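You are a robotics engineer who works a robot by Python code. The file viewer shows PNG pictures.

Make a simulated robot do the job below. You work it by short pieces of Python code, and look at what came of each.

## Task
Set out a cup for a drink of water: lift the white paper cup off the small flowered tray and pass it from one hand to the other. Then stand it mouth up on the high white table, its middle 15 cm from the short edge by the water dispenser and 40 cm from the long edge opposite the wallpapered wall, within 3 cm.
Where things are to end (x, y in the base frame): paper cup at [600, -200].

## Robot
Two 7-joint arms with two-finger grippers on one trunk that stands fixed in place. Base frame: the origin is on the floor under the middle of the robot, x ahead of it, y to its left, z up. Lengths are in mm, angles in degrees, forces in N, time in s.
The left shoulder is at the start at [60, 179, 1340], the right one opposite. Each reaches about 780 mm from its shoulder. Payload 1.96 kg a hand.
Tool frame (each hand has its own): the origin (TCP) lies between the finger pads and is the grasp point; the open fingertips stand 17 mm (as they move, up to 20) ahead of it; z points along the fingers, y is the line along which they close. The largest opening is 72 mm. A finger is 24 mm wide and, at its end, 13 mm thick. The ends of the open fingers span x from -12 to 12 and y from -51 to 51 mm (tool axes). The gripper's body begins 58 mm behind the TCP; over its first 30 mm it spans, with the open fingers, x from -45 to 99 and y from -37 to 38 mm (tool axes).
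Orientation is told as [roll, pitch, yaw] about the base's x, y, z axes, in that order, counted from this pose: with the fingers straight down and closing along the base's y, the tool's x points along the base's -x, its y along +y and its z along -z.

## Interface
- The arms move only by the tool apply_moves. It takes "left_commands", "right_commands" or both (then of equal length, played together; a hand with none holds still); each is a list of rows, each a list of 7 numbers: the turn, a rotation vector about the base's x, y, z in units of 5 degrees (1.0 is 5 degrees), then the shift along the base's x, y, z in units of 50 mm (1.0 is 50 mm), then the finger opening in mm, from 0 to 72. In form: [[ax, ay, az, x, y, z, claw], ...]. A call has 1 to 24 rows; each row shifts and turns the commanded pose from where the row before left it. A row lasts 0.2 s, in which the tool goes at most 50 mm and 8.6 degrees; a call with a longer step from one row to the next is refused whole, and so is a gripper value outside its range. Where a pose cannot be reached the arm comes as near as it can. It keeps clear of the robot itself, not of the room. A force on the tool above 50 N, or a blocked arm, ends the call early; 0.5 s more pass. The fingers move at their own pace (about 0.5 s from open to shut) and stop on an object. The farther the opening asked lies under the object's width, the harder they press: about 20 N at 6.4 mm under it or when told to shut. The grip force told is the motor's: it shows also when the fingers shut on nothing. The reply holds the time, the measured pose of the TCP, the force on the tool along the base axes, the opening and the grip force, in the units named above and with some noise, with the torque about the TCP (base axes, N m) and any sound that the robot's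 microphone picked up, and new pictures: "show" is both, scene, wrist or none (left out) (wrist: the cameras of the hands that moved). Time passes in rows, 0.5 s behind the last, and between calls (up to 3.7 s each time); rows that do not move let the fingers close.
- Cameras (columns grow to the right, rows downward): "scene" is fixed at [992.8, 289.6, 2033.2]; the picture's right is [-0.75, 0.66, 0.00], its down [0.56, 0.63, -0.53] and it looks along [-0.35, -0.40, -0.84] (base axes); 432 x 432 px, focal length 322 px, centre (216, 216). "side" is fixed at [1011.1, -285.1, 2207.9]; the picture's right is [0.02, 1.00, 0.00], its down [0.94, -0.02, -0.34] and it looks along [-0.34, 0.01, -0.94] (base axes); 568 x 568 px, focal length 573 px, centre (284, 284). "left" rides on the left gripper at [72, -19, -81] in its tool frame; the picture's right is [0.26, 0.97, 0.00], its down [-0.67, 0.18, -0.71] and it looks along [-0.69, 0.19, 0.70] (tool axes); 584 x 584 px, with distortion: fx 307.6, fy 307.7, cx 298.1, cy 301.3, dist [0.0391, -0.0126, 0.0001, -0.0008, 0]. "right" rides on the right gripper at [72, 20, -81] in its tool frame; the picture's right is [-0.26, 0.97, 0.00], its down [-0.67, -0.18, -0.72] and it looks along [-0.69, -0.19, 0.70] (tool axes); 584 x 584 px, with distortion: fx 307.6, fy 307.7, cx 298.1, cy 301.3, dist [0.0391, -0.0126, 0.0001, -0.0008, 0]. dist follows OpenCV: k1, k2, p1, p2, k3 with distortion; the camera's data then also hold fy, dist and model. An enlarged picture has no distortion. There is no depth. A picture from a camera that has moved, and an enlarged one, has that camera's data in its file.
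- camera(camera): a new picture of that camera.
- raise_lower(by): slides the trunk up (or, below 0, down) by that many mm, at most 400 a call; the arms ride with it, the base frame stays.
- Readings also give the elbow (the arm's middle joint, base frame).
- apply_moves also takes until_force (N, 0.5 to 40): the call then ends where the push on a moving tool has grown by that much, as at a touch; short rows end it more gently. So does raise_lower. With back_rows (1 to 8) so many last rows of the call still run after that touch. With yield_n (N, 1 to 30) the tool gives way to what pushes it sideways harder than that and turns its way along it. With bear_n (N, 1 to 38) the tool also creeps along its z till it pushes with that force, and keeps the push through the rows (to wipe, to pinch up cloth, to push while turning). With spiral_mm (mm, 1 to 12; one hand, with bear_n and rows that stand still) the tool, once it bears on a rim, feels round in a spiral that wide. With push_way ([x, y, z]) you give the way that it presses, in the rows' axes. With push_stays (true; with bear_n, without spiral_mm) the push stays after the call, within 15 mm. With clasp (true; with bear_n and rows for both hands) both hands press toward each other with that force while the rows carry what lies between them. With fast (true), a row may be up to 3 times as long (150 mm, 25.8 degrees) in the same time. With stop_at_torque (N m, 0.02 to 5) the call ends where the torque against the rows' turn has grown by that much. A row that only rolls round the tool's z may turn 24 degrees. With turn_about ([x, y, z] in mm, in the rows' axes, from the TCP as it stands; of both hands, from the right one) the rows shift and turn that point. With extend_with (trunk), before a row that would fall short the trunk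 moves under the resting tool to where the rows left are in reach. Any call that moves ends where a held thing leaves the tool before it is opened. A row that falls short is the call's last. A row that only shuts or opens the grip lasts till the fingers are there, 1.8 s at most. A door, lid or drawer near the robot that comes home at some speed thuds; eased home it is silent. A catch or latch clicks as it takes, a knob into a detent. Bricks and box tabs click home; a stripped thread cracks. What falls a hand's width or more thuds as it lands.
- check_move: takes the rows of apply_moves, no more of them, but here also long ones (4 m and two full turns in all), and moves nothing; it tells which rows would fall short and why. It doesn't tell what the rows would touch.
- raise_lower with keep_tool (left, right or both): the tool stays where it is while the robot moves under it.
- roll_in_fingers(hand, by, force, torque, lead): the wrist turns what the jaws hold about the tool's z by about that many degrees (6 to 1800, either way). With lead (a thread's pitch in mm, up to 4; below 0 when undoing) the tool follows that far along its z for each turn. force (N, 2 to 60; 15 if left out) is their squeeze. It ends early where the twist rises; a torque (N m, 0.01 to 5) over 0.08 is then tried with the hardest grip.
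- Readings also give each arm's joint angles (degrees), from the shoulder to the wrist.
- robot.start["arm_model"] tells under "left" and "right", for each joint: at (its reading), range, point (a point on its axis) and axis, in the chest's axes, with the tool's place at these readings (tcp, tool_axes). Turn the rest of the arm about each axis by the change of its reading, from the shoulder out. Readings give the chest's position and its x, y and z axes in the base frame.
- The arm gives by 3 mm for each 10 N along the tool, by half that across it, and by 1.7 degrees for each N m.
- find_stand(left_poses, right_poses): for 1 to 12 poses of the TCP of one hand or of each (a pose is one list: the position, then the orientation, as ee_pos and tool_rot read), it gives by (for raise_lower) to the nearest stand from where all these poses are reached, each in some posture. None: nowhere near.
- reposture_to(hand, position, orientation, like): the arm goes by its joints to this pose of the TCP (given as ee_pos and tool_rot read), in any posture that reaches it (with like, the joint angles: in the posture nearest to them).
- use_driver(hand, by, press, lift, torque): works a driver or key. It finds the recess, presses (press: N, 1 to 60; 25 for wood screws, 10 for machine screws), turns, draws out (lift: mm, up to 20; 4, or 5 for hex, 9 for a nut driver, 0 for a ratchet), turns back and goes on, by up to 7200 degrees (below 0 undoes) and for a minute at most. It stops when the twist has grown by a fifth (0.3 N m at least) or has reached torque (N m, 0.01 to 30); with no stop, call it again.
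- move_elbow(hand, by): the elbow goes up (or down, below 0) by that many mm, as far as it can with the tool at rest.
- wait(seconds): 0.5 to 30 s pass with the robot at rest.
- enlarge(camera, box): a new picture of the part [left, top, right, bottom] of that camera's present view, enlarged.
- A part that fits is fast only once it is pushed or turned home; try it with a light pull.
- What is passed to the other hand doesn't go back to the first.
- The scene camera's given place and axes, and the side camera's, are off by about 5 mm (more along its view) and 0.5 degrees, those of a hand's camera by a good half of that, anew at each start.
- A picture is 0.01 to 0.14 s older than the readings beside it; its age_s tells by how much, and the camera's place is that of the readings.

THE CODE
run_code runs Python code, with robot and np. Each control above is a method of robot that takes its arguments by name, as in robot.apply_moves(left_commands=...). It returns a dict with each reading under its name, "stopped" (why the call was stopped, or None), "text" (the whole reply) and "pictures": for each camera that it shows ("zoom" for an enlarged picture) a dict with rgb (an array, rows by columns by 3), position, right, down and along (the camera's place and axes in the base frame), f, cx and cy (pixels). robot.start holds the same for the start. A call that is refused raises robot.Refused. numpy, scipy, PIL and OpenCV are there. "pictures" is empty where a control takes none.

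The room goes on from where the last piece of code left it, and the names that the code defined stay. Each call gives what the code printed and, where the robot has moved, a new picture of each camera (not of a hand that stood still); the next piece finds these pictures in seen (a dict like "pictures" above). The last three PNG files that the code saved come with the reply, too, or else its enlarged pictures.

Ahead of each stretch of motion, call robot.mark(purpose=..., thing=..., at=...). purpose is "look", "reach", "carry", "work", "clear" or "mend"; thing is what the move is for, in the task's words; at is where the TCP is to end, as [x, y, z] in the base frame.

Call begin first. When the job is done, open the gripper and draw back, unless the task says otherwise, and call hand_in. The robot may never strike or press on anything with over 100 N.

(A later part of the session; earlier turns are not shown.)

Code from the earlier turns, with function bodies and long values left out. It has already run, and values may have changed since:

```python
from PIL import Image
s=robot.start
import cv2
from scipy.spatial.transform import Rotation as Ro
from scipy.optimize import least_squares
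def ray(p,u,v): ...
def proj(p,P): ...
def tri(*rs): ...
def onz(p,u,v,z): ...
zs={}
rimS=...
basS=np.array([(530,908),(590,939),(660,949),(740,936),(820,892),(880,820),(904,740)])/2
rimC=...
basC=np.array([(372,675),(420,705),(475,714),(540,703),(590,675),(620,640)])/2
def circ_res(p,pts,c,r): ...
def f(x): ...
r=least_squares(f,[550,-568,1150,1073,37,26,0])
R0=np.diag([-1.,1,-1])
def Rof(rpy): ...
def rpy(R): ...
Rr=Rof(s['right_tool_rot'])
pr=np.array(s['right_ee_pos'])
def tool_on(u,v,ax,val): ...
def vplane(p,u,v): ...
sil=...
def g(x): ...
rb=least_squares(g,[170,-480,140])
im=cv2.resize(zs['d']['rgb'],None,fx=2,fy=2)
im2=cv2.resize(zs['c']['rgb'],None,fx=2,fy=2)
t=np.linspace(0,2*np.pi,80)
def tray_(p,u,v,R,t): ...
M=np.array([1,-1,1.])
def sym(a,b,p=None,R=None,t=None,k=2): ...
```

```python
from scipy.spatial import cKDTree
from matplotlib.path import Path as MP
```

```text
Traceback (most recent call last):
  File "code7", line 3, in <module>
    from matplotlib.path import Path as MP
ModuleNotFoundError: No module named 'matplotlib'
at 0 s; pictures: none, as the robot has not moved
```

```python
from scipy.spatial import cKDTree
print('socket corner',tri(ray(zs['f'],120/2,705/2),ray(zs['e'],338/2,327/2)), 'hole',tri(ray(zs['f'],79/2,445/2),ray(zs['e'],400/2,196/2)))
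def Rap(az,ph):
    a,p=np.radians([az,ph]);z=np.array([np.cos(a)*np.cos(p),np.sin(a)*np.cos(p),-np.sin(p)])
    x=np.array([np.cos(a)*np.sin(p),np.sin(a)*np.sin(p),np.cos(p)]);return np.c_[x,np.cross(z,x),z]
def outline(P,st=1.5):
    P=np.array(P,float);o=[]
    for a,b in zip(P,np.roll(P,-1,0)):
        n=max(1,int(np.linalg.norm(b-a)/st));o+=list(a+(b-a)*np.arange(n)[:,None]/n)
    return np.array(o)
def boxp(x,y,z,st=4):
    g=[np.linspace(a,b,int((b-a)/st)+2) for a,b in (x,y,z)];G=np.stack(np.meshgrid(*g),-1).reshape(-1,3)
    m=np.zeros(len(G),bool)
    for i,(a,b) in enumerate((x,y,z)): m|=np.isclose(G[:,i],a)|np.isclose(G[:,i],b)
    return G[m]
FB=outline([(28,-48),(34,-26),(37.5,-2),(38.5,10),(40,15),(44,17),(49,15),(51,5),(48,-8),(39,-50)])
FP=outline([(29.4,-23.8),(37.2,4),(41,3),(35,-25)])
def fingers(w):
    d=(72-w)/2/55;c,sn=np.cos(d),np.sin(d);pv=np.array([25.5,-54]);o=[]
    for F,hw in ((FB,12),(FP,7.5)):
        Q=(F-pv)@np.array([[c,sn],[-sn,c]])+pv
        for x in np.linspace(-hw,hw,13):
            for sg in (1,-1): o.append(np.c_[np.full(len(Q),x),sg*Q[:,0],Q[:,1]])
    return np.vstack(o)
def body(side):
    sg=1 if side=='right' else -1
    return np.vstack([boxp((-22,22),(-38,38),(-90,-58)),boxp((-45,-22),(-17,17),(-90,-58)),boxp((60,102),tuple(sorted((sg*0,sg*40))),(-110,-62)),boxp((-40,40),(-40,40),(-220,-90),8)])
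def grip_pose(c,az,ph,h,back):
    a=np.radians(az);return np.array(c,float)+[-back*np.cos(a),-back*np.sin(a),h],Rap(az,ph)
def cupdist(P):
    r=np.hypot(P[:,0],P[:,1]);z=P[:,2]
    d=np.hypot(np.maximum(r-(25.6+0.125*np.clip(z,0,74)),0),z-np.clip(z,0,74))
    d=np.where((z>0)&(z<74),r-(25.6+0.125*z),d)
    return np.minimum(d,np.hypot(r-35.5,z-74)-1.4)
def closew(ph,h,back):
    t,R=grip_pose([0,0,0],0,ph,h,back)
    for w in np.arange(72,40,-.25):
        F=fingers(w);P=F@R.T+t;d=cupdist(P)
        if d.min()<=0: return w,F[d.argmin()].round(1),P[d.argmin()].round(1)
for a in [(20,50,8),(20,53,8),(25,52,8),(15,54,8),(30,52,8),(25,24,6),(28,24,6),(25,26,6)]:
    t,R=grip_pose([0,0,0],0,*a)
    print(a,closew(*a),'open clr',cupdist(fingers(72)@R.T+t).min().round(1),'low finger',(fingers(60)@R.T+t)[:,2].min().round(1),'low body',(body('left')@R.T+t)[:,2].min().round(1))
for U in [(15,54,8),(20,53,8),(25,52,8),(30,52,8)]:
  for L in [(25,24,6),(28,24,6)]:
    wu,wl=closew(*U)[0],closew(*L)[0];o=[]
    for D in (100,120,140,160,180):
        t1,R1=grip_pose([0,0,0],D/2,*U);t2,R2=grip_pose([0,0,0],-D/2,*L)
        T=cKDTree(fingers(wu)@R1.T+t1);T2=cKDTree(body('right')@R1.T+t1)
        o.append((D,round(min(T.query(fingers(w)@R2.T+t2)[0].min() for w in (wl,72)),1),round(T2.query(body('left')@R2.T+t2)[0].min())))
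    print(U,L,[(a,float(b),c) for a,b,c in o])
```

```text
socket corner (array([ 356.6, -745.9, 1343.8]), [5.1, 5.1]) hole (array([ 312.2, -739.5, 1398.2]), [4.8, 4.8])
(20, 50, 8) (np.float64(64.75), array([ 7.5, 31.8, -2.8]), array([ -8.1, -31.8,  58. ])) open clr 3.1 low finger 32.4 low body 27.6
(20, 53, 8) (np.float64(65.5), array([ 7.5, 31.8, -4.3]), array([ -9.5, -31.8,  61.5])) open clr 2.8 low finger 35.4 low body 30.6
(25, 52, 8) (np.float64(65.75), array([ 7.5, 31.6, -5.8]), array([-10.1, -31.6,  61.3])) open clr 2.6 low finger 33.3 low body 35.7
(15, 54, 8) (np.float64(65.5), array([ 7.5, 32.1, -2.8]), array([ -8.8, -32.1,  62. ])) open clr 2.9 low finger 37.6 low body 25.5
(30, 52, 8) (np.float64(66.5), array([ 7.5, 31.6, -7.3]), array([-10.6, -31.6,  62.2])) open clr 2.1 low finger 32.3 low body 42.0
(25, 24, 6) (np.float64(59.0), array([ 7.5, 28.9, -4. ]), array([ -6.5, -28.9,  32.5])) open clr 5.4 low finger 5.3 low body 7.7
(28, 24, 6) (np.float64(59.25), array([ 7.5, 28.7, -5.5]), array([ -7.4, -28.7,  33.2])) open clr 5.1 low finger 4.7 low body 11.5
(25, 26, 6) (np.float64(59.5), array([ 7.5, 29.1, -4. ]), array([ -6.5, -29.1,  34.5])) open clr 5.1 low finger 7.3 low body 9.7
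(15, 54, 8) (25, 24, 6) [(100, 0.4, 38), (120, 0.3, 58), (140, 0.4, 62), (160, 0.6, 64), (180, 1.2, 65)]
(15, 54, 8) (28, 24, 6) [(100, 0.3, 36), (120, 0.2, 54), (140, 0.3, 57), (160, 0.3, 58), (180, 1.0, 59)]
(20, 53, 8) (25, 24, 6) [(100, 0.5, 37), (120, 0.5, 51), (140, 0.4, 54), (160, 0.3, 56), (180, 0.8, 57)]
(20, 53, 8) (28, 24, 6) [(100, 0.2, 35), (120, 0.1, 46), (140, 0.2, 49), (160, 0.4, 50), (180, 0.7, 51)]
(25, 52, 8) (25, 24, 6) [(100, 0.3, 36), (120, 0.1, 43), (140, 0.3, 46), (160, 0.5, 48), (180, 0.6, 48)]
(25, 52, 8) (28, 24, 6) [(100, 0.3, 34), (120, 0.5, 38), (140, 0.3, 41), (160, 0.3, 42), (180, 0.7, 42)]
(30, 52, 8) (25, 24, 6) [(100, 0.3, 32), (120, 0.2, 36), (140, 0.2, 38), (160, 0.3, 40), (180, 0.9, 40)]
(30, 52, 8) (28, 24, 6) [(100, 0.3, 28), (120, 0.2, 31), (140, 0.1, 33), (160, 0.4, 34), (180, 0.9, 34)]
at 0 s; pictures: none, as the robot has not moved
```

```python
for U in [(15,54,13),(15,56,13),(20,55,13),(15,56,16),(12,57,14)]:
  t,R=grip_pose([0,0,0],0,*U);print('U',U,closew(*U),'open clr',cupdist(fingers(72)@R.T+t).min().round(1),'low body',(body('left')@R.T+t)[:,2].min().round(1))
  for L in [(25,24,10),(25,24,13)]:
    wu,wl=closew(*U)[0],closew(*L)[0];o=[]
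    for D in (120,140,160,170,180):
        t1,R1=grip_pose([0,0,0],D/2,*U);t2,R2=grip_pose([0,0,0],-D/2,*L)
        T=cKDTree(fingers(wu)@R1.T+t1)
        o.append((D,round(float(min(T.query(fingers(w)@R2.T+t2)[0].min() for w in (wl,72))),1)))
    print('   ',L,o)
AM=s['arm_model'];CH=np.array(s['chest position']);CA=np.array(s['chest axes']).T
def fk(side,q,ch=None):
    ch=CH if ch is None else ch
    m=AM[side];R=np.eye(3);t=np.zeros(3);pts=[];ax=[]
    for i in range(7):
        p=np.array(m['point'][i]);a=np.array(m['axis'][i]);a=a/np.linalg.norm(a)
        pts.append(CA@(R@p+t)+ch);ax.append(CA@R@a)
        Q=Ro.from_rotvec(a*np.radians(q[i]-m['at'][i])).as_matrix()
        t=t+R@(p-Q@p);R=R@Q
    return CA@(R@np.array(m['tcp'])+t)+ch,CA@R@np.array(m['tool_axes']).T,np.array(pts),np.array(ax)
for sd in ('left','right'): print(fk(sd,AM[sd]['at'])[0],s[sd+'_ee_pos'],rpy(fk(sd,AM[sd]['at'])[1]).round(1))
def row(p0,R0_,p1,R1,w): return [*(Ro.from_matrix(R1@R0_.T).as_rotvec(degrees=True)/5),*((np.array(p1)-p0)/50),w]
def rows(P,w): return [[float(x) for x in row(*a,*b,w)] for a,b in zip(P[:-1],P[1:])]
PR0=(np.array(s['right_ee_pos']),Rof(s['right_tool_rot']));PL0=(np.array(s['left_ee_pos']),Rof(s['left_tool_rot']))
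CUP=np.array([550.6,-567.1,1077.])
for H,azr,azl in [((500,-120,1180),85,-90),((520,-150,1170),90,-85),((540,-160,1170),90,-80),((480,-100,1200),85,-95)]:
    PR=[PR0,(np.array([380,-600,1350.]),Rap(-150,90)),(np.array([450,-500,1300.]),Rap(-60,60)),grip_pose(CUP,-45,15,56,13),grip_pose(CUP+[0,0,80],-45,15,56,13),grip_pose((560,-350,1170),20,15,56,13),grip_pose(H,azr,15,56,13),grip_pose(H,azr,15,56,13)]
    PL=[PL0]*4+[(np.array([470,0,1320.]),Rap(-120,80)),grip_pose(H,azl,25,40,90),grip_pose(H,azl,25,40,90),grip_pose(H,azl,25,24,11)]
    print(H,robot.check_move(left_commands=rows(PL,72),right_commands=rows(PR,72))['text'])
```

```text
U (15, 54, 13) (np.float64(63.25), array([12. , 33.4,  9.3]), array([ -0.9, -33.4,  63.2])) open clr 4.5 low body 25.5
    (25, 24, 10) [(120, 0.2), (140, 0.0), (160, 0.6), (170, 1.3), (180, 4.1)]
    (25, 24, 13) [(120, 0.5), (140, 0.5), (160, 0.7), (170, 2.5), (180, 5.3)]
U (15, 56, 13) (np.float64(63.75), array([12. , 33.7,  9.3]), array([ -0.9, -33.7,  65.2])) open clr 4.2 low body 27.5
    (25, 24, 10) [(120, 0.5), (140, 0.5), (160, 0.5), (170, 3.1), (180, 5.9)]
    (25, 24, 13) [(120, 0.3), (140, 0.3), (160, 1.8), (170, 4.3), (180, 7.1)]
U (20, 55, 13) (np.float64(63.5), array([12. , 33.5,  7.8]), array([ -1.6, -33.5,  63.6])) open clr 4.1 low body 32.6
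    (25, 24, 10) [(120, 0.4), (140, 0.3), (160, 0.7), (170, 1.8), (180, 4.5)]
    (25, 24, 13) [(120, 0.5), (140, 0.4), (160, 0.8), (170, 3.0), (180, 5.8)]
U (15, 56, 16) (np.float64(63.5), array([12. , 33.5, 10.8]), array([ -2.5, -33.5,  64.8])) open clr 4.9 low body 27.5
    (25, 24, 10) [(120, 0.3), (140, 0.5), (160, 1.5), (170, 4.3), (180, 7.1)]
    (25, 24, 13) [(120, 0.5), (140, 0.6), (160, 2.8), (170, 5.6), (180, 8.4)]
U (12, 57, 14) (np.float64(64.0), array([12. , 33.8, 10.8]), array([ -1. , -33.8,  66.5])) open clr 4.5 low body 25.0
    (25, 24, 10) [(120, 0.5), (140, 0.5), (160, 2.0), (170, 4.8), (180, 7.6)]
    (25, 24, 13) [(120, 0.7), (140, 0.4), (160, 3.4), (170, 6.0), (180, 8.9)]
[ 460.7122   -37.41272 1355.20402] [463.3, -39.4, 1354.1] [-0.1 -0.1 -0. ]
[ 229.32108 -691.08698 1335.89694] [231.9, -692.6, 1334.0] [-0.1 -0.   0. ]
(500, -120, 1180) every row is in reach
(520, -150, 1170) every row is in reach
(540, -160, 1170) every row is in reach
(480, -100, 1200) every row is in reach
at 0 s; pictures: scene, side
```

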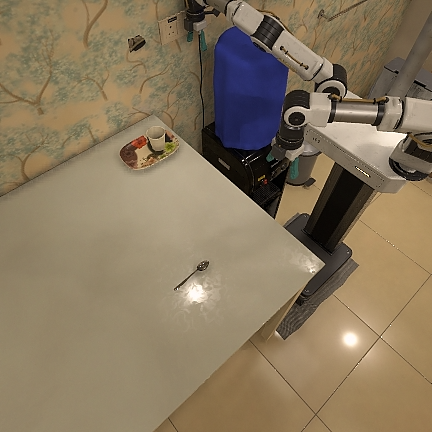

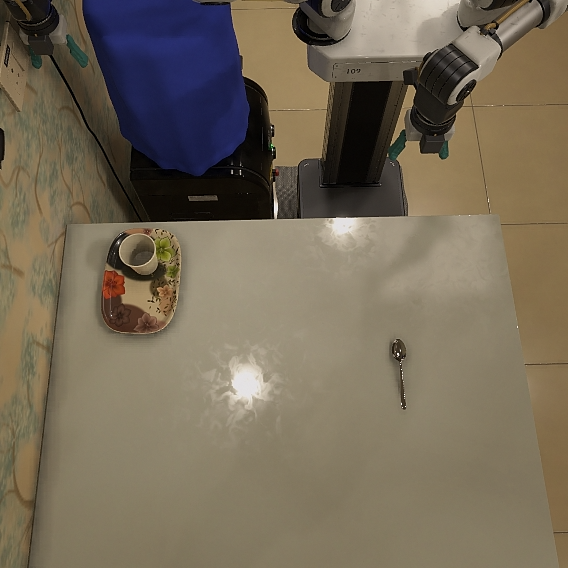

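```python
from scipy.interpolate import PchipInterpolator as PC
def ik(side,q,p,R,it=25):
    q=np.array(q,float);rg=np.array(AM[side]['range'])
    for _ in range(it):
        t,Rc,pts,ax=fk(side,q)
        e=np.r_[(p-t)/300,Ro.from_matrix(R@Rc.T).as_rotvec()]
        if np.linalg.norm(e)<1e-4: break
        J=np.vstack([np.cross(ax,t-pts).T/300,ax.T])
        q=np.clip(q+np.degrees(J.T@np.linalg.solve(J@J.T+1e-4*np.eye(6),e)),rg[:,0],rg[:,1])
    return q,np.linalg.norm(e)
def dbottle(P):
    r=np.hypot(P[:,0]-91,P[:,1]+519)-155;z=P[:,2]-1368
    return np.where((r<0)&(z<0),np.maximum(r,z),np.hypot(np.maximum(r,0),np.maximum(z,0)))
def spl(keys,n):
    K=np.array(keys,float);V=PC(K[:,0],K[:,1:])(np.arange(n+1))
    return [(v[:3],Rap(v[3],v[4])) for v in V]
def sim(side,q,P,every=2):
    G=np.vstack([fingers(72)[::7],body(side)[::3]])
    for i,(p,R) in enumerate(P):
        q,e=ik(side,q,p,R);_,_,pts,_=fk(side,q)
        L=np.vstack([np.linspace(pts[1],pts[3],12),np.linspace(pts[3],pts[5],12)]);W=G@R.T+p
        if i%every==0 or i==len(P)-1: print(i,p.round(),q.round(),'err',round(e,3),'elb',pts[3].round(),'arm-bottle',round(dbottle(L).min()-55),'hand-bottle',round(dbottle(W).min()),'ymin',round(W[:,1].min()),'zmin',round(W[:,2].min()))
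    return q
def steps(r): r=np.array(r);return (np.linalg.norm(r[:,:3],axis=1)*5).max().round(1),(np.linalg.norm(r[:,3:6],axis=1)*50).max().round(1)
AZ=-38
gp,gR=grip_pose(CUP,AZ,15,55,11);pre=gp-70*gR[:,2];print(gp,pre)
P1=spl([[0,*PR0[0],-180,90],[3,285,-672,1338,-172,90],[8,390,-605,1325,-135,84],[14,462,-545,1270,-92,63],[20,484,-520,1185,-55,33],[24,*pre,AZ,15]],24)
P1[0]=PR0
r1=rows(P1,72);print(steps(r1))
q=sim('right',s['right_joint angles'],P1)
q=sim('right',q,[(pre+(gp-pre)*k/3,gR) for k in range(4)],3)
print(robot.check_move(right_commands=r1)['text'])
```

```text
[ 541.93188171 -560.32772377 1132.        ] [ 488.65068603 -518.69989142 1150.11733316]
(np.float64(8.7), np.float64(27.4))
0 [ 232. -693. 1334.] [  53.   58.  -54.   40. -137.  -95.   95.] err 0.0 elb [ 180. -387. 1468.] arm-bottle 23 hand-bottle 23 ymin -744 zmin 1317
2 [ 266. -680. 1338.] [  50.   58.  -54.   39. -137.  -96.   95.] err 0.0 elb [ 192. -380. 1468.] arm-bottle 27 hand-bottle 32 ymin -732 zmin 1321
4 [ 306. -661. 1337.] [  45.   57.  -53.   39. -138.  -96.   91.] err 0.0 elb [ 208. -367. 1469.] arm-bottle 36 hand-bottle 34 ymin -713 zmin 1320
6 [ 351. -633. 1332.] [  38.   56.  -52.   42. -141.  -94.   82.] err 0.0 elb [ 230. -345. 1472.] arm-bottle 52 hand-bottle 54 ymin -685 zmin 1315
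8 [ 390. -605. 1325.] [  30.   55.  -52.   46. -145.  -90.   70.] err 0.0 elb [ 249. -319. 1476.] arm-bottle 71 hand-bottle 89 ymin -672 zmin 1307
10 [ 420. -582. 1312.] [  21.   54.  -52.   53. -150.  -82.   61.] err 0.0 elb [ 265. -288. 1482.] arm-bottle 91 hand-bottle 124 ymin -658 zmin 1293
12 [ 445. -561. 1292.] [  11.   52.  -53.   64. -155.  -69.   52.] err 0.0 elb [ 275. -249. 1490.] arm-bottle 110 hand-bottle 150 ymin -635 zmin 1272
14 [ 462. -545. 1270.] [   2.   50.  -54.   76. -159.  -53.   44.] err 0.0 elb [ 278. -214. 1499.] arm-bottle 122 hand-bottle 166 ymin -608 zmin 1249
16 [ 472. -534. 1243.] [  -5.   48.  -54.   89. -162.  -32.   37.] err 0.0 elb [ 275. -187. 1506.] arm-bottle 129 hand-bottle 175 ymin -586 zmin 1222
18 [ 479. -524. 1212.] [  -8.   47.  -50.  101. -163.   -8.   30.] err 0.0 elb [ 275. -177. 1507.] arm-bottle 130 hand-bottle 158 ymin -563 zmin 1191
20 [ 484. -520. 1185.] [  -1.   47.  -39.  108. -164.   17.   22.] err 0.0 elb [ 275. -197. 1506.] arm-bottle 115 hand-bottle 127 ymin -563 zmin 1166
22 [ 487. -519. 1166.] [  20.   45.  -16.  111. -164.   40.    7.] err 0.079 elb [ 258. -264. 1506.] arm-bottle 81 hand-bottle 96 ymin -566 zmin 1148
24 [ 489. -519. 1150.] [  10.   57.  -31.  111. -164.   55.   26.] err 0.26 elb [ 296. -239. 1461.] arm-bottle 66 hand-bottle 69 ymin -568 zmin 1122
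0 [ 489. -519. 1150.] [  -3.   66.  -45.  111. -164.   55.   41.] err 0.221 elb [ 317. -192. 1427.] arm-bottle 66 hand-bottle 69 ymin -568 zmin 1122
3 [ 542. -560. 1132.] [ -10.   96.  -68.   90. -164.   43.   74.] err 0.162 elb [ 328. -166. 1300.] arm-bottle 104 hand-bottle 104 ymin -609 zmin 1104
every row is in reach
at 0 s; pictures: scene, side
```

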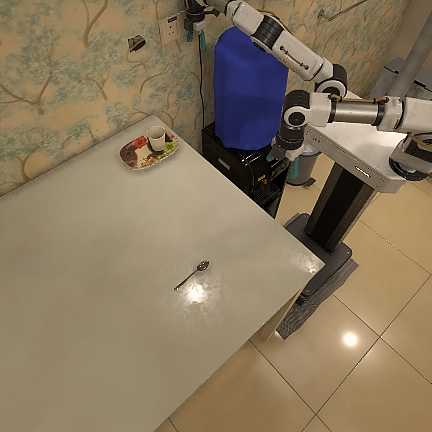

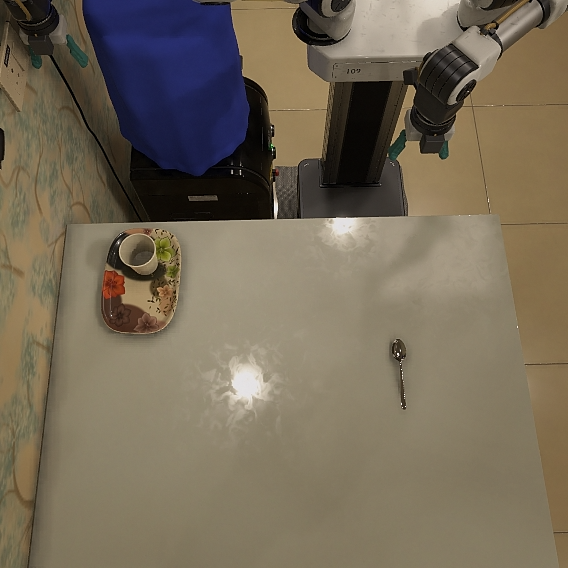

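```python
for AZ in (-38,-33):
    gp,gR=grip_pose(CUP,AZ,16,55,11);pre=gp-62*gR[:,2];print(gp,pre)
    P1=spl([[0,*PR0[0],-180,90],[3,285,-672,1338,-170,90],[9,395,-600,1330,-125,86],[16,455,-550,1290,-70,76],[21,478,-534,1240,AZ-3,62],[26,488,-529,1180,AZ,30],[29,*pre,AZ,16]],29)
    P1[0]=PR0
    r1=rows(P1,72);print(steps(r1))
    q=sim('right',s['right_joint angles'],P1)
    q=sim('right',q,[(pre+(gp-pre)*k/3,gR) for k in range(4)],3)
    H=np.array([520,-150,1170.]);hp,hR=grip_pose(H,90,16,55,11)
    P2=spl([[0,*gp,AZ,16],[3,*(gp+[0,5,60]),AZ+2,16],[10,570,-400,1225,15,16],[21,*hp,90,16]],21)
    q=sim('right',q,P2,3)
```

```text
2772377 1132.        ] [ 494.9678394  -523.63539255 1149.08951606]
(np.float64(8.5), np.float64(24.4))
0 [ 232. -693. 1334.] [  53.   58.  -54.   40. -137.  -95.   95.] err 0.0 elb [ 180. -387. 1468.] arm-bottle 23 hand-bottle 23 ymin -744 zmin 1317
2 [ 267. -680. 1337.] [  50.   58.  -53.   39. -137.  -96.   94.] err 0.0 elb [ 192. -380. 1468.] arm-bottle 27 hand-bottle 31 ymin -732 zmin 1320
4 [ 304. -662. 1338.] [  45.   57.  -53.   39. -138.  -96.   89.] err 0.0 elb [ 207. -368. 1470.] arm-bottle 35 hand-bottle 34 ymin -714 zmin 1321
6 [ 345. -636. 1336.] [  39.   56.  -52.   42. -141.  -94.   79.] err 0.0 elb [ 225. -349. 1474.] arm-bottle 50 hand-bottle 54 ymin -690 zmin 1318
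8 [ 381. -610. 1332.] [  33.   55.  -51.   45. -144.  -91.   67.] err 0.0 elb [ 241. -328. 1479.] arm-bottle 65 hand-bottle 88 ymin -682 zmin 1314
10 [ 406. -591. 1327.] [  28.   53.  -49.   48. -147.  -88.   55.] err 0.0 elb [ 250. -309. 1484.] arm-bottle 79 hand-bottle 117 ymin -677 zmin 1309
12 [ 426. -575. 1318.] [  23.   51.  -48.   55. -150.  -81.   41.] err 0.0 elb [ 256. -289. 1493.] arm-bottle 91 hand-bottle 133 ymin -666 zmin 1299
14 [ 442. -561. 1305.] [  18.   48.  -46.   62. -152.  -73.   27.] err 0.0 elb [ 257. -270. 1504.] arm-bottle 102 hand-bottle 147 ymin -653 zmin 1286
16 [ 455. -550. 1290.] [  15.   45.  -44.   69. -153.  -63.   14.] err 0.0 elb [ 254. -256. 1514.] arm-bottle 108 hand-bottle 151 ymin -643 zmin 1271
18 [ 466. -542. 1272.] [  14.   42.  -40.   77. -153.  -52.   -0.] err 0.0 elb [ 247. -249. 1525.] arm-bottle 111 hand-bottle 144 ymin -628 zmin 1252
20 [ 475. -536. 1251.] [  16.   38.  -34.   85. -150.  -40.  -15.] err 0.0 elb [ 237. -250. 1534.] arm-bottle 108 hand-bottle 127 ymin -611 zmin 1231
22 [ 480. -533. 1229.] [  20.   36.  -26.   94. -144.  -23.  -27.] err 0.0 elb [ 227. -255. 1541.] arm-bottle 89 hand-bottle 100 ymin -597 zmin 1208
24 [ 484. -531. 1204.] [  53.   35.   16.  104. -136.    7.  -51.] err 0.0 elb [ 177. -321. 1541.] arm-bottle 43 hand-bottle 78 ymin -581 zmin 1183
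26 [ 488. -529. 1180.] [  76.   51.   43.  109. -162.   32.  -46.] err 0.0 elb [ 136. -391. 1492.] arm-bottle -17 hand-bottle 69 ymin -579 zmin 1161
28 [ 493. -526. 1159.] [  87.   70.   55.  110. -164.   48.  -56.] err 0.253 elb [ 102. -438. 1413.] arm-bottle -74 hand-bottle 70 ymin -575 zmin 1137
29 [ 495. -524. 1149.] [  74.   62.   39.  110. -164.   54.  -34.] err 0.381 elb [ 151. -413. 1445.] arm-bottle -45 hand-bottle 73 ymin -572 zmin 1122
0 [ 495. -524. 1149.] [  57.   54.   20.  110. -164.   54.  -16.] err 0.353 elb [ 199. -371. 1474.] arm-bottle 2 hand-bottle 73 ymin -572 zmin 1122
3 [ 542. -560. 1132.] [  12.   68.  -33.   91. -164.   45.   31.] err 0.259 elb [ 311. -253. 1414.] arm-bottle 98 hand-bottle 104 ymin -609 zmin 1105
0 [ 542. -560. 1132.] [   3.   76.  -47.   91. -164.   45.   46.] err 0.234 elb [ 326. -216. 1383.] arm-bottle 103 hand-bottle 104 ymin -609 zmin 1105
3 [ 542. -555. 1192.] [ -15.  103.  -84.   98. -164.   48.   98.] err 0.384 elb [ 322. -144. 1277.] arm-bottle 94 hand-bottle 100 ymin -605 zmin 1165
6 [ 553. -508. 1213.] [   9.  150. -142.  101. -162.   55.  146.] err 0.095 elb [ 212. -224. 1119.] arm-bottle 66 hand-bottle 89 ymin -559 zmin 1186
9 [ 568. -424. 1224.] [  18.  153. -147.  104. -138.   55.  135.] err 0.569 elb [ 193. -241. 1112.] arm-bottle 30 hand-bottle 108 ymin -492 zmin 1197
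12 [ 569. -356. 1225.] [  24.  155. -147.  110. -118.   55.  129.] err 1.115 elb [ 180. -253. 1108.] arm-bottle -12 hand-bottle 126 ymin -499 zmin 1198
15 [ 561. -291. 1225.] [  32.  155. -147.  117.  -93.   55.  125.] err 1.698 elb [ 169. -269. 1108.] arm-bottle -67 hand-bottle 160 ymin -486 zmin 1198
18 [ 545. -226. 1225.] [  37.  155. -147.  116.  -68.   55.  121.] err 2.109 elb [ 161. -278. 1108.] arm-bottle -94 hand-bottle 207 ymin -448 zmin 1198
21 [ 520. -161. 1225.] [  14.  155. -147.   99.   13.   55.   68.] err 2.467 elb [ 191. -231. 1108.] arm-bottle 49 hand-bottle 262 ymin -384 zmin 1198
[ 541.37462375 -561.10897061 1132.        ] [ 491.39134642 -528.64945078 1149.08951606]
(np.float64(9.0), np.float64(24.4))
0 [ 232. -693. 1334.] [  53.   58.  -54.   40. -137.  -95.   95.] err 0.0 elb [ 180. -387. 1468.] arm-bottle 23 hand-bottle 23 ymin -744 zmin 1317
2 [ 267. -680. 1337.] [  50.   58.  -53.   39. -137.  -96.   94.] err 0.0 elb [ 192. -380. 1468.] arm-bottle 27 hand-bottle 31 ymin -732 zmin 1320
4 [ 304. -662. 1338.] [  45.   57.  -53.   39. -138.  -96.   89.] err 0.0 elb [ 207. -368. 1470.] arm-bottle 35 hand-bottle 34 ymin -714 zmin 1321
6 [ 345. -636. 1336.] [  39.   56.  -52.   42. -141.  -94.   79.] err 0.0 elb [ 225. -349. 1474.] arm-bottle 50 hand-bottle 54 ymin -690 zmin 1318
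8 [ 381. -610. 1332.] [  33.   55.  -51.   45. -144.  -91.   67.] err 0.0 elb [ 241. -328. 1479.] arm-bottle 65 hand-bottle 88 ymin -682 zmin 1314
10 [ 406. -591. 1327.] [  28.   53.  -49.   48. -147.  -88.   55.] err 0.0 elb [ 250. -309. 1484.] arm-bottle 79 hand-bottle 117 ymin -677 zmin 1309
12 [ 426. -575. 1318.] [  23.   51.  -48.   55. -150.  -81.   42.] err 0.0 elb [ 256. -289. 1493.] arm-bottle 91 hand-bottle 133 ymin -666 zmin 1299
14 [ 442. -561. 1305.] [  18.   48.  -46.   62. -152.  -73.   28.] err 0.0 elb [ 258. -270. 1503.] arm-bottle 101 hand-bottle 147 ymin -653 zmin 1286
16 [ 455. -550. 1290.] [  15.   45.  -44.   69. -153.  -63.   14.] err 0.0 elb [ 254. -256. 1514.] arm-bottle 108 hand-bottle 151 ymin -643 zmin 1271
18 [ 466. -542. 1272.] [  15.   41.  -39.   77. -153.  -52.   -3.] err 0.0 elb [ 245. -251. 1526.] arm-bottle 111 hand-bottle 142 ymin -628 zmin 1252
20 [ 475. -536. 1251.] [  18.   38.  -32.   85. -149.  -40.  -21.] err 0.0 elb [ 233. -256. 1535.] arm-bottle 104 hand-bottle 122 ymin -609 zmin 1231
22 [ 481. -533. 1229.] [  24.   35.  -23.   94. -141.  -24.  -35.] err 0.0 elb [ 221. -264. 1542.] arm-bottle 82 hand-bottle 93 ymin -595 zmin 1208
24 [ 485. -530. 1204.] [  65.   38.   29.  104. -129.    8.  -69.] err 0.0 elb [ 155. -345. 1534.] arm-bottle 26 hand-bottle 68 ymin -581 zmin 1183
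26 [ 488. -529. 1180.] [  88.   60.   56.  109. -161.   31.  -64.] err 0.0 elb [  96. -422. 1458.] arm-bottle -49 hand-bottle 56 ymin -580 zmin 1161
28 [ 490. -529. 1159.] [ 104.  103.   78.  109. -164.   42. -103.] err 0.183 elb [  31. -440. 1270.] arm-bottle -130 hand-bottle 53 ymin -579 zmin 1137
29 [ 491. -529. 1149.] [ 108.  136.   92.  108. -164.   40. -138.] err 0.225 elb [  35. -369. 1147.] arm-bottle -74 hand-bottle 52 ymin -579 zmin 1122
0 [ 491. -529. 1149.] [ 104.  150.  104.  108. -164.   42. -158.] err 0.153 elb [  58. -323. 1110.] arm-bottle -38 hand-bottle 52 ymin -579 zmin 1122
3 [ 541. -561. 1132.] [  75.  152.  135.   90. -164.   36. -170.] err 0.117 elb [ 121. -315. 1112.] arm-bottle -16 hand-bottle 91 ymin -611 zmin 1105
0 [ 541. -561. 1132.] [  72.  154.  140.   90. -164.   36. -172.] err 0.116 elb [ 126. -308. 1110.] arm-bottle -10 hand-bottle 91 ymin -611 zmin 1105
3 [ 541. -556. 1192.] [  74.  148.  138.   96. -164.   45. -172.] err 0.024 elb [ 127. -330. 1124.] arm-bottle -25 hand-bottle 88 ymin -607 zmin 1165
6 [ 553. -508. 1213.] [  89.  136.  116.  100. -145.   41. -172.] err 0.0 elb [  95. -377. 1157.] arm-bottle -72 hand-bottle 85 ymin -560 zmin 1186
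9 [ 568. -424. 1224.] [  94.   96.   84.  100.  -90.   11. -172.] err 0.263 elb [  76. -449. 1309.] arm-bottle -120 hand-bottle 108 ymin -494 zmin 1197
12 [ 569. -356. 1225.] [  82.  132.  117.   96.  -90.   53. -172.] err 0.857 elb [ 119. -383. 1171.] arm-bottle -72 hand-bottle 126 ymin -497 zmin 1198
15 [ 561. -290. 1225.] [  57.  139.  147.   73.  -69.   55. -172.] err 1.575 elb [ 182. -336. 1155.] arm-bottle -5 hand-bottle 158 ymin -484 zmin 1198
18 [ 545. -225. 1225.] [  45.  138.  147.   54.  -55.   55. -172.] err 2.032 elb [ 214. -309. 1158.] arm-bottle 33 hand-bottle 205 ymin -448 zmin 1198
21 [ 520. -161. 1225.] [ 129.  -18.  147.    2.  164. -115. -134.] err 2.901 elb [ 144. -105. 1588.] arm-bottle 131 hand-bottle 262 ymin -384 zmin 1198
at 0 s; pictures: none, as the robot has not moved
```

```python
def ik_sw(side,q0,p,R,sw):
    sg=1 if side=='right' else -1
    def f(q):
        t,Rc,pts,_=fk(side,q)
        return np.r_[(t-p)/5,Ro.from_matrix(R@Rc.T).as_rotvec(degrees=True),((swiv(side,pts)-sw+180)%360-180)]
    r=least_squares(f,q0);return r.x,np.abs(r.fun).max()
def swiv(side,pts):
    sg=1 if side=='right' else -1
    u=pts[5]-pts[1];u/=np.linalg.norm(u);up=np.array([0,0,1.])-u*u[2];up/=np.linalg.norm(up);lf=np.cross(up,u)
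    e=pts[3]-pts[1];return np.degrees(np.arctan2(sg*e@lf,e@up))   # + = inward
def armclr(side,q):
    pts=fk(side,q)[2];return round(dbottle(np.vstack([np.linspace(pts[1],pts[3],12),np.linspace(pts[3],pts[5],12)])).min()-55)
print('start swivel',swiv('right',fk('right',AM['right']['at'])[2]),swiv('left',fk('left',AM['left']['at'])[2]))
for AZ in (-38,-50):
    gp,gR=grip_pose(CUP,AZ,16,55,11);pre=gp-62*gR[:,2]
    for nm,p in (('pre',pre),('grasp',gp)):
        for sw in (0,20,40,60):
            q,e=ik_sw('right',[10,55,-30,105,-10,-50,-100],p,gR,sw);print(AZ,nm,sw,q.round(),round(e,2),fk('right',q)[2][3].round(),armclr('right',q))
H=np.array([520,-150,1170.]);hp,hR=grip_pose(H,90,16,55,11)
for sw in (-60,-40,-20,0,20):
    q,e=ik_sw('right',[0,55,0,80,-80,-80,-100],hp,hR,sw);print('hand R',sw,q.round(),round(e,2),fk('right',q)[2][3].round(),armclr('right',q))
for nm,(lp,lR) in (('preL',grip_pose(H,-90,25,40,90)),('hand L',grip_pose(H,-90,25,24,10)),('place',grip_pose([600,-200,1072],-75,25,24,10))):
  for sw in (-80,-60,-40,-20,0):
    q,e=ik_sw('left',[0,55,60,80,120,-60,-10],lp,lR,sw);print(nm,sw,q.round(),round(e,2),fk('left',q)[2][3].round())
c=robot.check_move(right_commands=r1[:20]);print({k:v for k,v in c.items() if k!='pictures'})
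```

```text
start swivel 46.053121763435506 -42.13311882310375
-38 pre 0 [  39.   51.   -0.  108.   -1.  -53. -180.] 0.0 [ 241. -324. 1482.] 42
-38 pre 20 [  17.   55.  -23.  108.    1.  -53. -161.] 0.0 [ 283. -264. 1470.] 72
-38 pre 40 [   1.   64.  -42.  108.    3.  -53. -142.] 0.0 [ 313. -205. 1435.] 73
-38 pre 60 [ -11.   77.  -56.  108.    5.  -52. -123.] 0.0 [ 327. -156. 1382.] 73
-38 grasp 0 [  38.   61.   -0.   90.   -1.  -45. -180.] 0.0 [ 257. -336. 1441.] 45
-38 grasp 20 [  22.   64.  -21.   90.    1.  -45. -161.] 0.0 [ 293. -285. 1431.] 87
-38 grasp 40 [   8.   71.  -40.   90.    3.  -45. -142.] 0.0 [ 318. -236. 1401.] 103
-38 grasp 60 [  -3.   82.  -55.   90.    4.  -44. -123.] 0.0 [ 331. -195. 1356.] 106
-50 pre 0 [  31.   52.   -0.  106.   23.  -54. -189.] 0.0 [ 261. -299. 1478.] 80
-50 pre 20 [  10.   56.  -23.  106.   25.  -47. -171.] 0.0 [ 294. -235. 1467.] 115
-50 pre 40 [  -6.   65.  -42.  106.   25.  -41. -152.] 0.0 [ 316. -174. 1432.] 121
-50 pre 60 [ -18.   78.  -56.  106.   21.  -35. -130.] 0.0 [ 323. -124. 1380.] 121
-50 grasp 0 [  33.   62.   -0.   88.   23.  -46. -192.] 0.0 [ 272. -318. 1438.] 67
-50 grasp 20 [  17.   64.  -21.   88.   25.  -40. -174.] 0.0 [ 302. -266. 1428.] 101
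-50 grasp 40 [   3.   72.  -40.   88.   25.  -35. -155.] 0.0 [ 323. -215. 1399.] 123
-50 grasp 60 [  -7.   83.  -55.   88.   21.  -30. -133.] 0.0 [ 331. -174. 1354.] 131
hand R -60 [  57.   76.   62.   80. -169.  -70. -110.] 0.0 [ 230. -385. 1391.] -11
hand R -40 [  48.   65.   45.   80. -149.  -75. -121.] 0.0 [ 247. -354. 1433.] 35
hand R -20 [  36.   57.   24.   80. -131.  -82. -131.] 0.0 [ 266. -310. 1460.] 75
hand R 0 [  19.   54.   -0.   80. -115.  -92. -137.] 0.0 [ 285. -259. 1470.] 105
hand R 20 [   3.   57.  -24.   80.  -99. -104. -141.] 0.0 [ 302. -207. 1460.] 124
preL -80 [ 39.  87.  79.  88. 158. -41. -78.] 0.0 [ 292.  320. 1348.]
preL -60 [34. 73. 64. 88.  9. 40. 82.] 0.0 [ 295.  298. 1406.]
preL -40 [25. 61. 47. 88. 37. 45. 64.] 0.0 [ 294.  258. 1452.]
preL -20 [  10.   52.   26.   88.  240.  -55. -127.] 0.0 [ 290.  205. 1483.]
preL 0 [  -8.   48.   -0.   88.  258.  -67. -132.] 0.0 [ 282.  145. 1493.]
hand L -80 [ 25.  89.  77.  81. 157. -35. -75.] 0.0 [ 318.  263. 1338.]
hand L -60 [ 21.  76.  62.  81. 191. -34. -97.] 0.0 [ 319.  243. 1391.]
hand L -40 [12. 65. 45. 81. 41. 39. 65.] 0.0 [ 314.  206. 1434.]
hand L -20 [-1. 57. 24. 81. 65. 49. 55.] 0.0 [ 302.  159. 1462.]
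hand L 0 [-18.  54.  -0.  81.  83.  60.  51.] 0.0 [ 287.  105. 1471.]
place -80 [  4. 101.  73.  49. 166. -27. -84.] 0.0 [ 325.  164. 1279.]
place -60 [ 0. 93. 56. 49. 19. 27. 79.] 0.0 [ 329.  151. 1307.]
place -40 [-6. 86. 38. 49. 49. 32. 66.] 0.0 [ 327.  130. 1330.]
place -20 [-14.  82.  19.  49.  73.  38.  59.] 0.0 [ 321.  103. 1345.]
place 0 [-22.  81.  -0.  49.  92.  46.  58.] 0.0 [ 311.   74. 1350.]
{'stopped': None, 'text': 'every row is in reach', 'every row is in reach': ''}
at 0 s; pictures: scene, side
```

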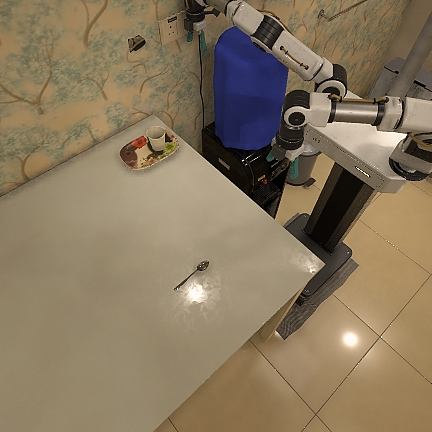

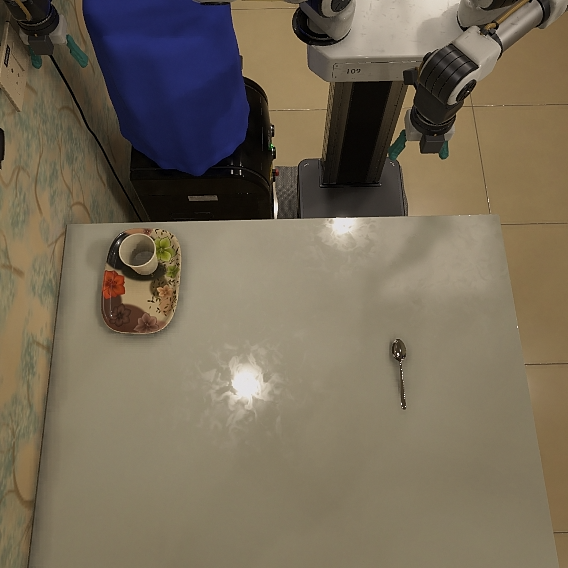

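```python
AZ=-37
gp,gR=grip_pose(CUP,AZ,16,55,11);pre=gp-65*gR[:,2];print(gp,pre)
P1=spl([[0,*PR0[0],-180,90],[3,290,-670,1338,-170,90],[8,400,-595,1328,-132,84],[11,440,-555,1305,-113,77]],11);P1[0]=PR0
r1=rows(P1,72);print(steps(r1))
qa=sim('right',s['right_joint angles'],P1,1)
qb,e=ik_sw('right',[10,55,-30,105,-10,-50,-100],pre,gR,50);print(qb.round(),e)
G=np.vstack([fingers(72)[::7],body('right')[::3]])
def jlin(qa,qb):
  for k in np.linspace(0,1,11):
    q=qa+(qb-qa)*k;t,R,pts,_=fk('right',q);W=G@R.T+t
    print(round(k,1),t.round(),R[:,2].round(2),'elb',pts[3].round(),'arm',armclr('right',q),'hand-bottle',round(dbottle(W).min()),'ymin',round(W[:,1].min()),'zmin',round(W[:,2].min()),'cup',round(cupdist(W-CUP).min()))
jlin(qa,qb)
q=sim('right',qb,[(pre+(gp-pre)*k/3,gR) for k in range(4)],3)
H=np.array([520,-130,1160.]);hp,hR=grip_pose(H,85,16,55,11)
P2=spl([[0,*gp,AZ,16],[3,*(gp+[0,5,60]),AZ+2,16],[10,570,-400,1215,15,16],[21,*hp,85,16]],21)
q=sim('right',q,P2,3)
```

```text
[ 541.81500939 -560.48003475 1132.        ] [ 491.91465728 -522.87742231 1149.91642813]
(np.float64(8.7), np.float64(29.0))
0 [ 232. -693. 1334.] [  53.   58.  -54.   40. -137.  -95.   95.] err 0.0 elb [ 180. -387. 1468.] arm-bottle 23 hand-bottle 23 ymin -744 zmin 1317
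1 [ 251. -687. 1336.] [  52.   58.  -54.   39. -137.  -96.   95.] err 0.0 elb [ 186. -384. 1467.] arm-bottle 24 hand-bottle 30 ymin -738 zmin 1319
2 [ 270. -679. 1338.] [  50.   58.  -53.   38. -137.  -96.   94.] err 0.0 elb [ 193. -379. 1467.] arm-bottle 27 hand-bottle 32 ymin -731 zmin 1321
3 [ 290. -670. 1338.] [  47.   57.  -53.   39. -137.  -96.   92.] err 0.0 elb [ 200. -374. 1468.] arm-bottle 31 hand-bottle 32 ymin -722 zmin 1321
4 [ 312. -658. 1337.] [  45.   57.  -53.   39. -138.  -96.   89.] err 0.0 elb [ 210. -366. 1469.] arm-bottle 37 hand-bottle 36 ymin -710 zmin 1320
5 [ 336. -643. 1336.] [  41.   57.  -52.   40. -140.  -95.   85.] err 0.0 elb [ 221. -355. 1471.] arm-bottle 45 hand-bottle 45 ymin -695 zmin 1319
6 [ 359. -627. 1334.] [  37.   56.  -52.   42. -142.  -94.   79.] err 0.0 elb [ 233. -341. 1473.] arm-bottle 55 hand-bottle 61 ymin -680 zmin 1316
7 [ 381. -610. 1331.] [  32.   55.  -52.   44. -144.  -92.   74.] err 0.0 elb [ 243. -327. 1476.] arm-bottle 66 hand-bottle 79 ymin -673 zmin 1313
8 [ 400. -595. 1328.] [  28.   55.  -52.   47. -146.  -90.   69.] err 0.0 elb [ 252. -312. 1479.] arm-bottle 76 hand-bottle 97 ymin -666 zmin 1310
9 [ 415. -581. 1323.] [  24.   54.  -52.   50. -148.  -87.   65.] err 0.0 elb [ 259. -297. 1483.] arm-bottle 85 hand-bottle 113 ymin -657 zmin 1304
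10 [ 429. -568. 1315.] [  19.   53.  -52.   54. -150.  -82.   61.] err 0.0 elb [ 266. -280. 1486.] arm-bottle 96 hand-bottle 129 ymin -646 zmin 1296
11 [ 440. -555. 1305.] [  14.   52.  -53.   59. -152.  -77.   57.] err 0.0 elb [ 271. -262. 1491.] arm-bottle 104 hand-bottle 142 ymin -634 zmin 1286
[  -5.   70.  -50.  109.    2.  -54. -132.] 1.1368683772161603e-13
0.0 [ 440. -555. 1305.] [-0.09 -0.21 -0.97] elb [ 271. -262. 1491.] arm 104 hand-bottle 142 ymin -634 zmin 1286 cup 137
0.1 [ 474. -519. 1264.] [ 0.08 -0.04 -1.  ] elb [ 278. -255. 1483.] arm 107 hand-bottle 175 ymin -618 zmin 1243 cup 100
0.2 [ 505. -486. 1234.] [ 0.25  0.1  -0.96] elb [ 285. -248. 1476.] arm 110 hand-bottle 176 ymin -602 zmin 1206 cup 86
0.3 [ 532. -461. 1214.] [ 0.42  0.19 -0.89] elb [ 291. -241. 1468.] arm 113 hand-bottle 152 ymin -588 zmin 1178 cup 68
0.4 [ 554. -445. 1200.] [ 0.58  0.22 -0.79] elb [ 297. -233. 1460.] arm 116 hand-bottle 140 ymin -576 zmin 1158 cup 61
0.5 [ 570. -440. 1190.] [ 0.71  0.19 -0.67] elb [ 303. -225. 1453.] arm 115 hand-bottle 132 ymin -567 zmin 1144 cup 56
0.6 [ 577. -445. 1181.] [ 0.82  0.1  -0.57] elb [ 308. -217. 1445.] arm 114 hand-bottle 124 ymin -561 zmin 1135 cup 47
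0.7 [ 573. -459. 1173.] [ 0.88 -0.03 -0.47] elb [ 312. -208. 1436.] arm 109 hand-bottle 115 ymin -557 zmin 1130 cup 28
0.8 [ 558. -478. 1165.] [ 0.9  -0.21 -0.39] elb [ 316. -199. 1428.] arm 99 hand-bottle 102 ymin -554 zmin 1128 cup 4
0.9 [ 531. -501. 1157.] [ 0.86 -0.39 -0.33] elb [ 319. -190. 1420.] arm 83 hand-bottle 85 ymin -552 zmin 1130 cup -4
1.0 [ 492. -523. 1150.] [ 0.77 -0.58 -0.28] elb [ 322. -181. 1412.] arm 67 hand-bottle 67 ymin -572 zmin 1123 cup 33
0 [ 492. -523. 1150.] [  -5.   70.  -50.  109.    2.  -54. -132.] err 0.0 elb [ 322. -181. 1412.] arm-bottle 67 hand-bottle 67 ymin -572 zmin 1123
3 [ 542. -560. 1132.] [   2.   77.  -48.   90.    3.  -45. -132.] err 0.0 elb [ 327. -215. 1379.] arm-bottle 103 hand-bottle 101 ymin -610 zmin 1105
0 [ 542. -560. 1132.] [   2.   77.  -48.   90.    3.  -45. -132.] err 0.0 elb [ 327. -215. 1379.] arm-bottle 103 hand-bottle 101 ymin -610 zmin 1105
3 [ 542. -555. 1192.] [   0.   67.  -51.   96.   -8.  -45. -128.] err 0.0 elb [ 317. -206. 1425.] arm-bottle 99 hand-bottle 97 ymin -605 zmin 1165
6 [ 553. -508. 1207.] [  -0.   63.  -51.  100.  -22.  -58. -126.] err 0.0 elb [ 310. -204. 1444.] arm-bottle 89 hand-bottle 88 ymin -560 zmin 1180
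9 [ 568. -425. 1214.] [  -1.   62.  -52.   99.  -39.  -77. -126.] err 0.0 elb [ 309. -203. 1447.] arm-bottle 95 hand-bottle 108 ymin -493 zmin 1187
12 [ 569. -354. 1215.] [  -2.   64.  -52.   96.  -49.  -91. -129.] err 0.0 elb [ 312. -197. 1441.] arm-bottle 115 hand-bottle 127 ymin -495 zmin 1188
15 [ 560. -284. 1215.] [  -5.   65.  -52.   92.  -58. -101. -132.] err 0.0 elb [ 315. -183. 1434.] arm-bottle 130 hand-bottle 158 ymin -476 zmin 1188
18 [ 544. -213. 1215.] [ -10.   66.  -51.   89.  -66. -109. -136.] err 0.0 elb [ 316. -160. 1429.] arm-bottle 131 hand-bottle 202 ymin -434 zmin 1188
21 [ 519. -141. 1215.] [ -17.   67.  -51.   87.  -74. -115. -141.] err 0.0 elb [ 312. -129. 1427.] arm-bottle 131 hand-bottle 254 ymin -366 zmin 1188
at 0 s; pictures: none, as the robot has not moved
```

```python
P1=spl([[0,*PR0[0],-180,90],[3,288,-670,1338,-170,90],[8,385,-600,1330,-134,86],[14,440,-530,1298,-86,77],[19,458,-505,1262,-50,67]],19);P1[0]=PR0
r1=rows(P1,72);print(steps(r1))
qa=sim('right',s['right_joint angles'],P1,2)
print(swiv('right',fk('right',qa)[2]))
jlin(qa,qb)
print(robot.check_move(right_commands=r1)['text'])
# probe which wrist branch the controller would end in
Pq=[P1[0],P1[3],P1[8],P1[14],P1[19],(np.array([472,-510,1205.]),Rap(-37,42)),(pre,gR)]
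for a in (-150,150):
    Q=Pq+[(pre,gR@Ro.from_euler('z',a*k/10,degrees=True).as_matrix()) for k in range(1,11)]
    print(a,robot.check_move(right_commands=rows(Q,72))['text'])
```

```text
(np.float64(8.3), np.float64(26.2))
0 [ 232. -693. 1334.] [  53.   58.  -54.   40. -137.  -95.   95.] err 0.0 elb [ 180. -387. 1468.] arm-bottle 23 hand-bottle 23 ymin -744 zmin 1317
2 [ 269. -679. 1338.] [  50.   57.  -54.   39. -137.  -96.   94.] err 0.0 elb [ 193. -379. 1468.] arm-bottle 27 hand-bottle 32 ymin -731 zmin 1321
4 [ 308. -659. 1338.] [  44.   57.  -53.   40. -138.  -95.   89.] err 0.0 elb [ 210. -365. 1471.] arm-bottle 38 hand-bottle 34 ymin -710 zmin 1321
6 [ 351. -629. 1335.] [  37.   55.  -52.   44. -141.  -93.   80.] err 0.0 elb [ 230. -341. 1477.] arm-bottle 56 hand-bottle 54 ymin -682 zmin 1317
8 [ 385. -600. 1330.] [  29.   53.  -51.   49. -145.  -89.   68.] err 0.0 elb [ 246. -315. 1485.] arm-bottle 75 hand-bottle 84 ymin -670 zmin 1312
10 [ 408. -574. 1322.] [  22.   50.  -51.   57. -149.  -83.   56.] err 0.0 elb [ 254. -286. 1497.] arm-bottle 93 hand-bottle 114 ymin -657 zmin 1304
12 [ 427. -549. 1311.] [  15.   46.  -50.   66. -153.  -75.   44.] err 0.0 elb [ 256. -258. 1511.] arm-bottle 108 hand-bottle 131 ymin -637 zmin 1292
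14 [ 440. -530. 1298.] [   9.   42.  -48.   74. -156.  -66.   31.] err 0.0 elb [ 252. -237. 1524.] arm-bottle 116 hand-bottle 143 ymin -618 zmin 1279
16 [ 449. -517. 1285.] [   6.   39.  -46.   82. -157.  -55.   19.] err 0.0 elb [ 243. -225. 1536.] arm-bottle 120 hand-bottle 148 ymin -606 zmin 1265
18 [ 456. -508. 1270.] [   7.   35.  -41.   89. -157.  -45.    5.] err 0.0 elb [ 230. -222. 1548.] arm-bottle 121 hand-bottle 138 ymin -591 zmin 1250
19 [ 458. -505. 1262.] [   8.   33.  -38.   93. -156.  -39.   -4.] err 0.0 elb [ 223. -225. 1553.] arm-bottle 120 hand-bottle 128 ymin -584 zmin 1242
19.992160914579948
0.0 [ 458. -505. 1262.] [ 0.25 -0.3  -0.92] elb [ 223. -225. 1553.] arm 120 hand-bottle 128 ymin -584 zmin 1242 cup 114
0.1 [ 471. -478. 1229.] [ 0.31 -0.17 -0.94] elb [ 237. -223. 1542.] arm 113 hand-bottle 124 ymin -566 zmin 1206 cup 95
0.2 [ 485. -455. 1203.] [ 0.38 -0.07 -0.92] elb [ 251. -220. 1530.] arm 108 hand-bottle 116 ymin -550 zmin 1175 cup 78
0.3 [ 499. -439. 1182.] [ 0.47 -0.   -0.88] elb [ 263. -217. 1517.] arm 106 hand-bottle 112 ymin -537 zmin 1150 cup 71
0.4 [ 512. -430. 1166.] [ 0.56  0.02 -0.83] elb [ 275. -213. 1503.] arm 105 hand-bottle 109 ymin -530 zmin 1131 cup 69
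0.5 [ 523. -430. 1154.] [ 0.65  0.   -0.76] elb [ 285. -209. 1489.] arm 106 hand-bottle 105 ymin -526 zmin 1118 cup 65
0.6 [ 530. -438. 1146.] [ 0.73 -0.06 -0.68] elb [ 295. -204. 1475.] arm 104 hand-bottle 100 ymin -528 zmin 1110 cup 55
0.7 [ 531. -453. 1141.] [ 0.79 -0.16 -0.59] elb [ 303. -198. 1460.] arm 98 hand-bottle 95 ymin -532 zmin 1108 cup 38
0.8 [ 526. -474. 1140.] [ 0.82 -0.29 -0.5 ] elb [ 311. -193. 1444.] arm 89 hand-bottle 87 ymin -536 zmin 1111 cup 22
0.9 [ 513. -498. 1143.] [ 0.81 -0.43 -0.39] elb [ 317. -187. 1428.] arm 78 hand-bottle 78 ymin -549 zmin 1120 cup 16
1.0 [ 492. -523. 1150.] [ 0.77 -0.58 -0.28] elb [ 322. -181. 1412.] arm 67 hand-bottle 67 ymin -572 zmin 1123 cup 33
every row is in reach
-150 right hand would fall short: row 13, 14, 15, 16 (row 13: the arm would meet the robot's body; short by 0.0 mm and 12.0 degrees; another posture of the arm reaches the last pose; with extend_with the robot looks for a place from which the rows are in reach)
150 every row is in reach
at 0 s; pictures: scene, side
```

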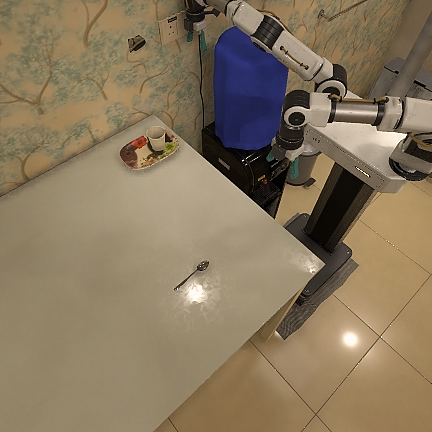

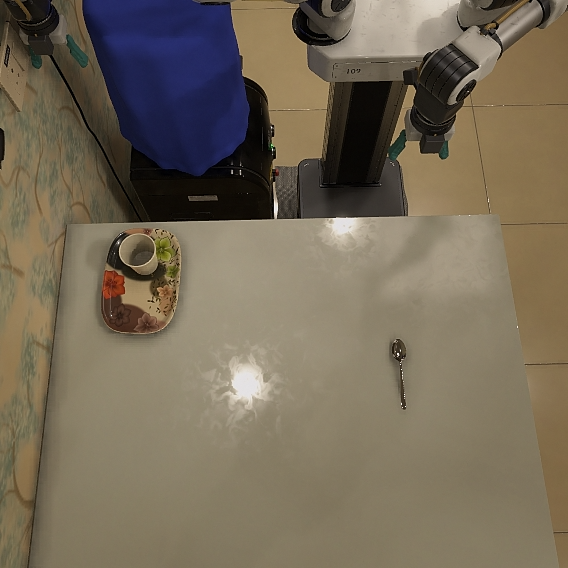

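```python
robot.mark(purpose='reach',thing='white paper cup',at=[float(x) for x in gp.round()])
o=robot.apply_moves(right_commands=r1);print(o['text'])
qa=np.array(o['right_joint angles']);print(swiv('right',fk('right',qa)[2]))
```

```text
time_s: 5.1
left_ee_pos: [463.2, -39.4, 1354.3]
left_tool_rot: [0.1, 0.2, 0.0]
left_contact_force: [0.1, 0.1, -0.5]
left_moment: [-0.01, 0.02, -0.03]
left_grip_width: 72.0
left_gripper_force: 0.0
left_joint angles: [14.6, 40.9, 69.2, 77.6, 142.1, -86.4, -128.5]
left_elbow: [248.0, 194.1, 1535.2]
right_ee_pos: [455.5, -503.3, 1260.3]
right_tool_rot: [0.1, 22.8, 130.2]
right_contact_force: [0.3, 0.1, -0.6]
right_moment: [0.0, 0.01, 0.01]
right_grip_width: 72.0
right_gripper_force: 0.1
right_joint angles: [-3.4, 38.5, -55.5, 94.3, -139.8, -43.4, -14.5]
right_elbow: [244.6, -192.5, 1537.4]
right joints allow a turn about the tool's z of: [200.0, -170.0]
trunk travel left (down, up): [-885.0, 105.0]
chest position: [3.7, -1.7, 1339.4]
chest axes: [[1.0, 0.0, -0.0021], [0.0, 1.0, 0.0009], [0.0021, -0.0009, 1.0]]
31.69748858794415
at 5 s; pictures: scene, right, side
```

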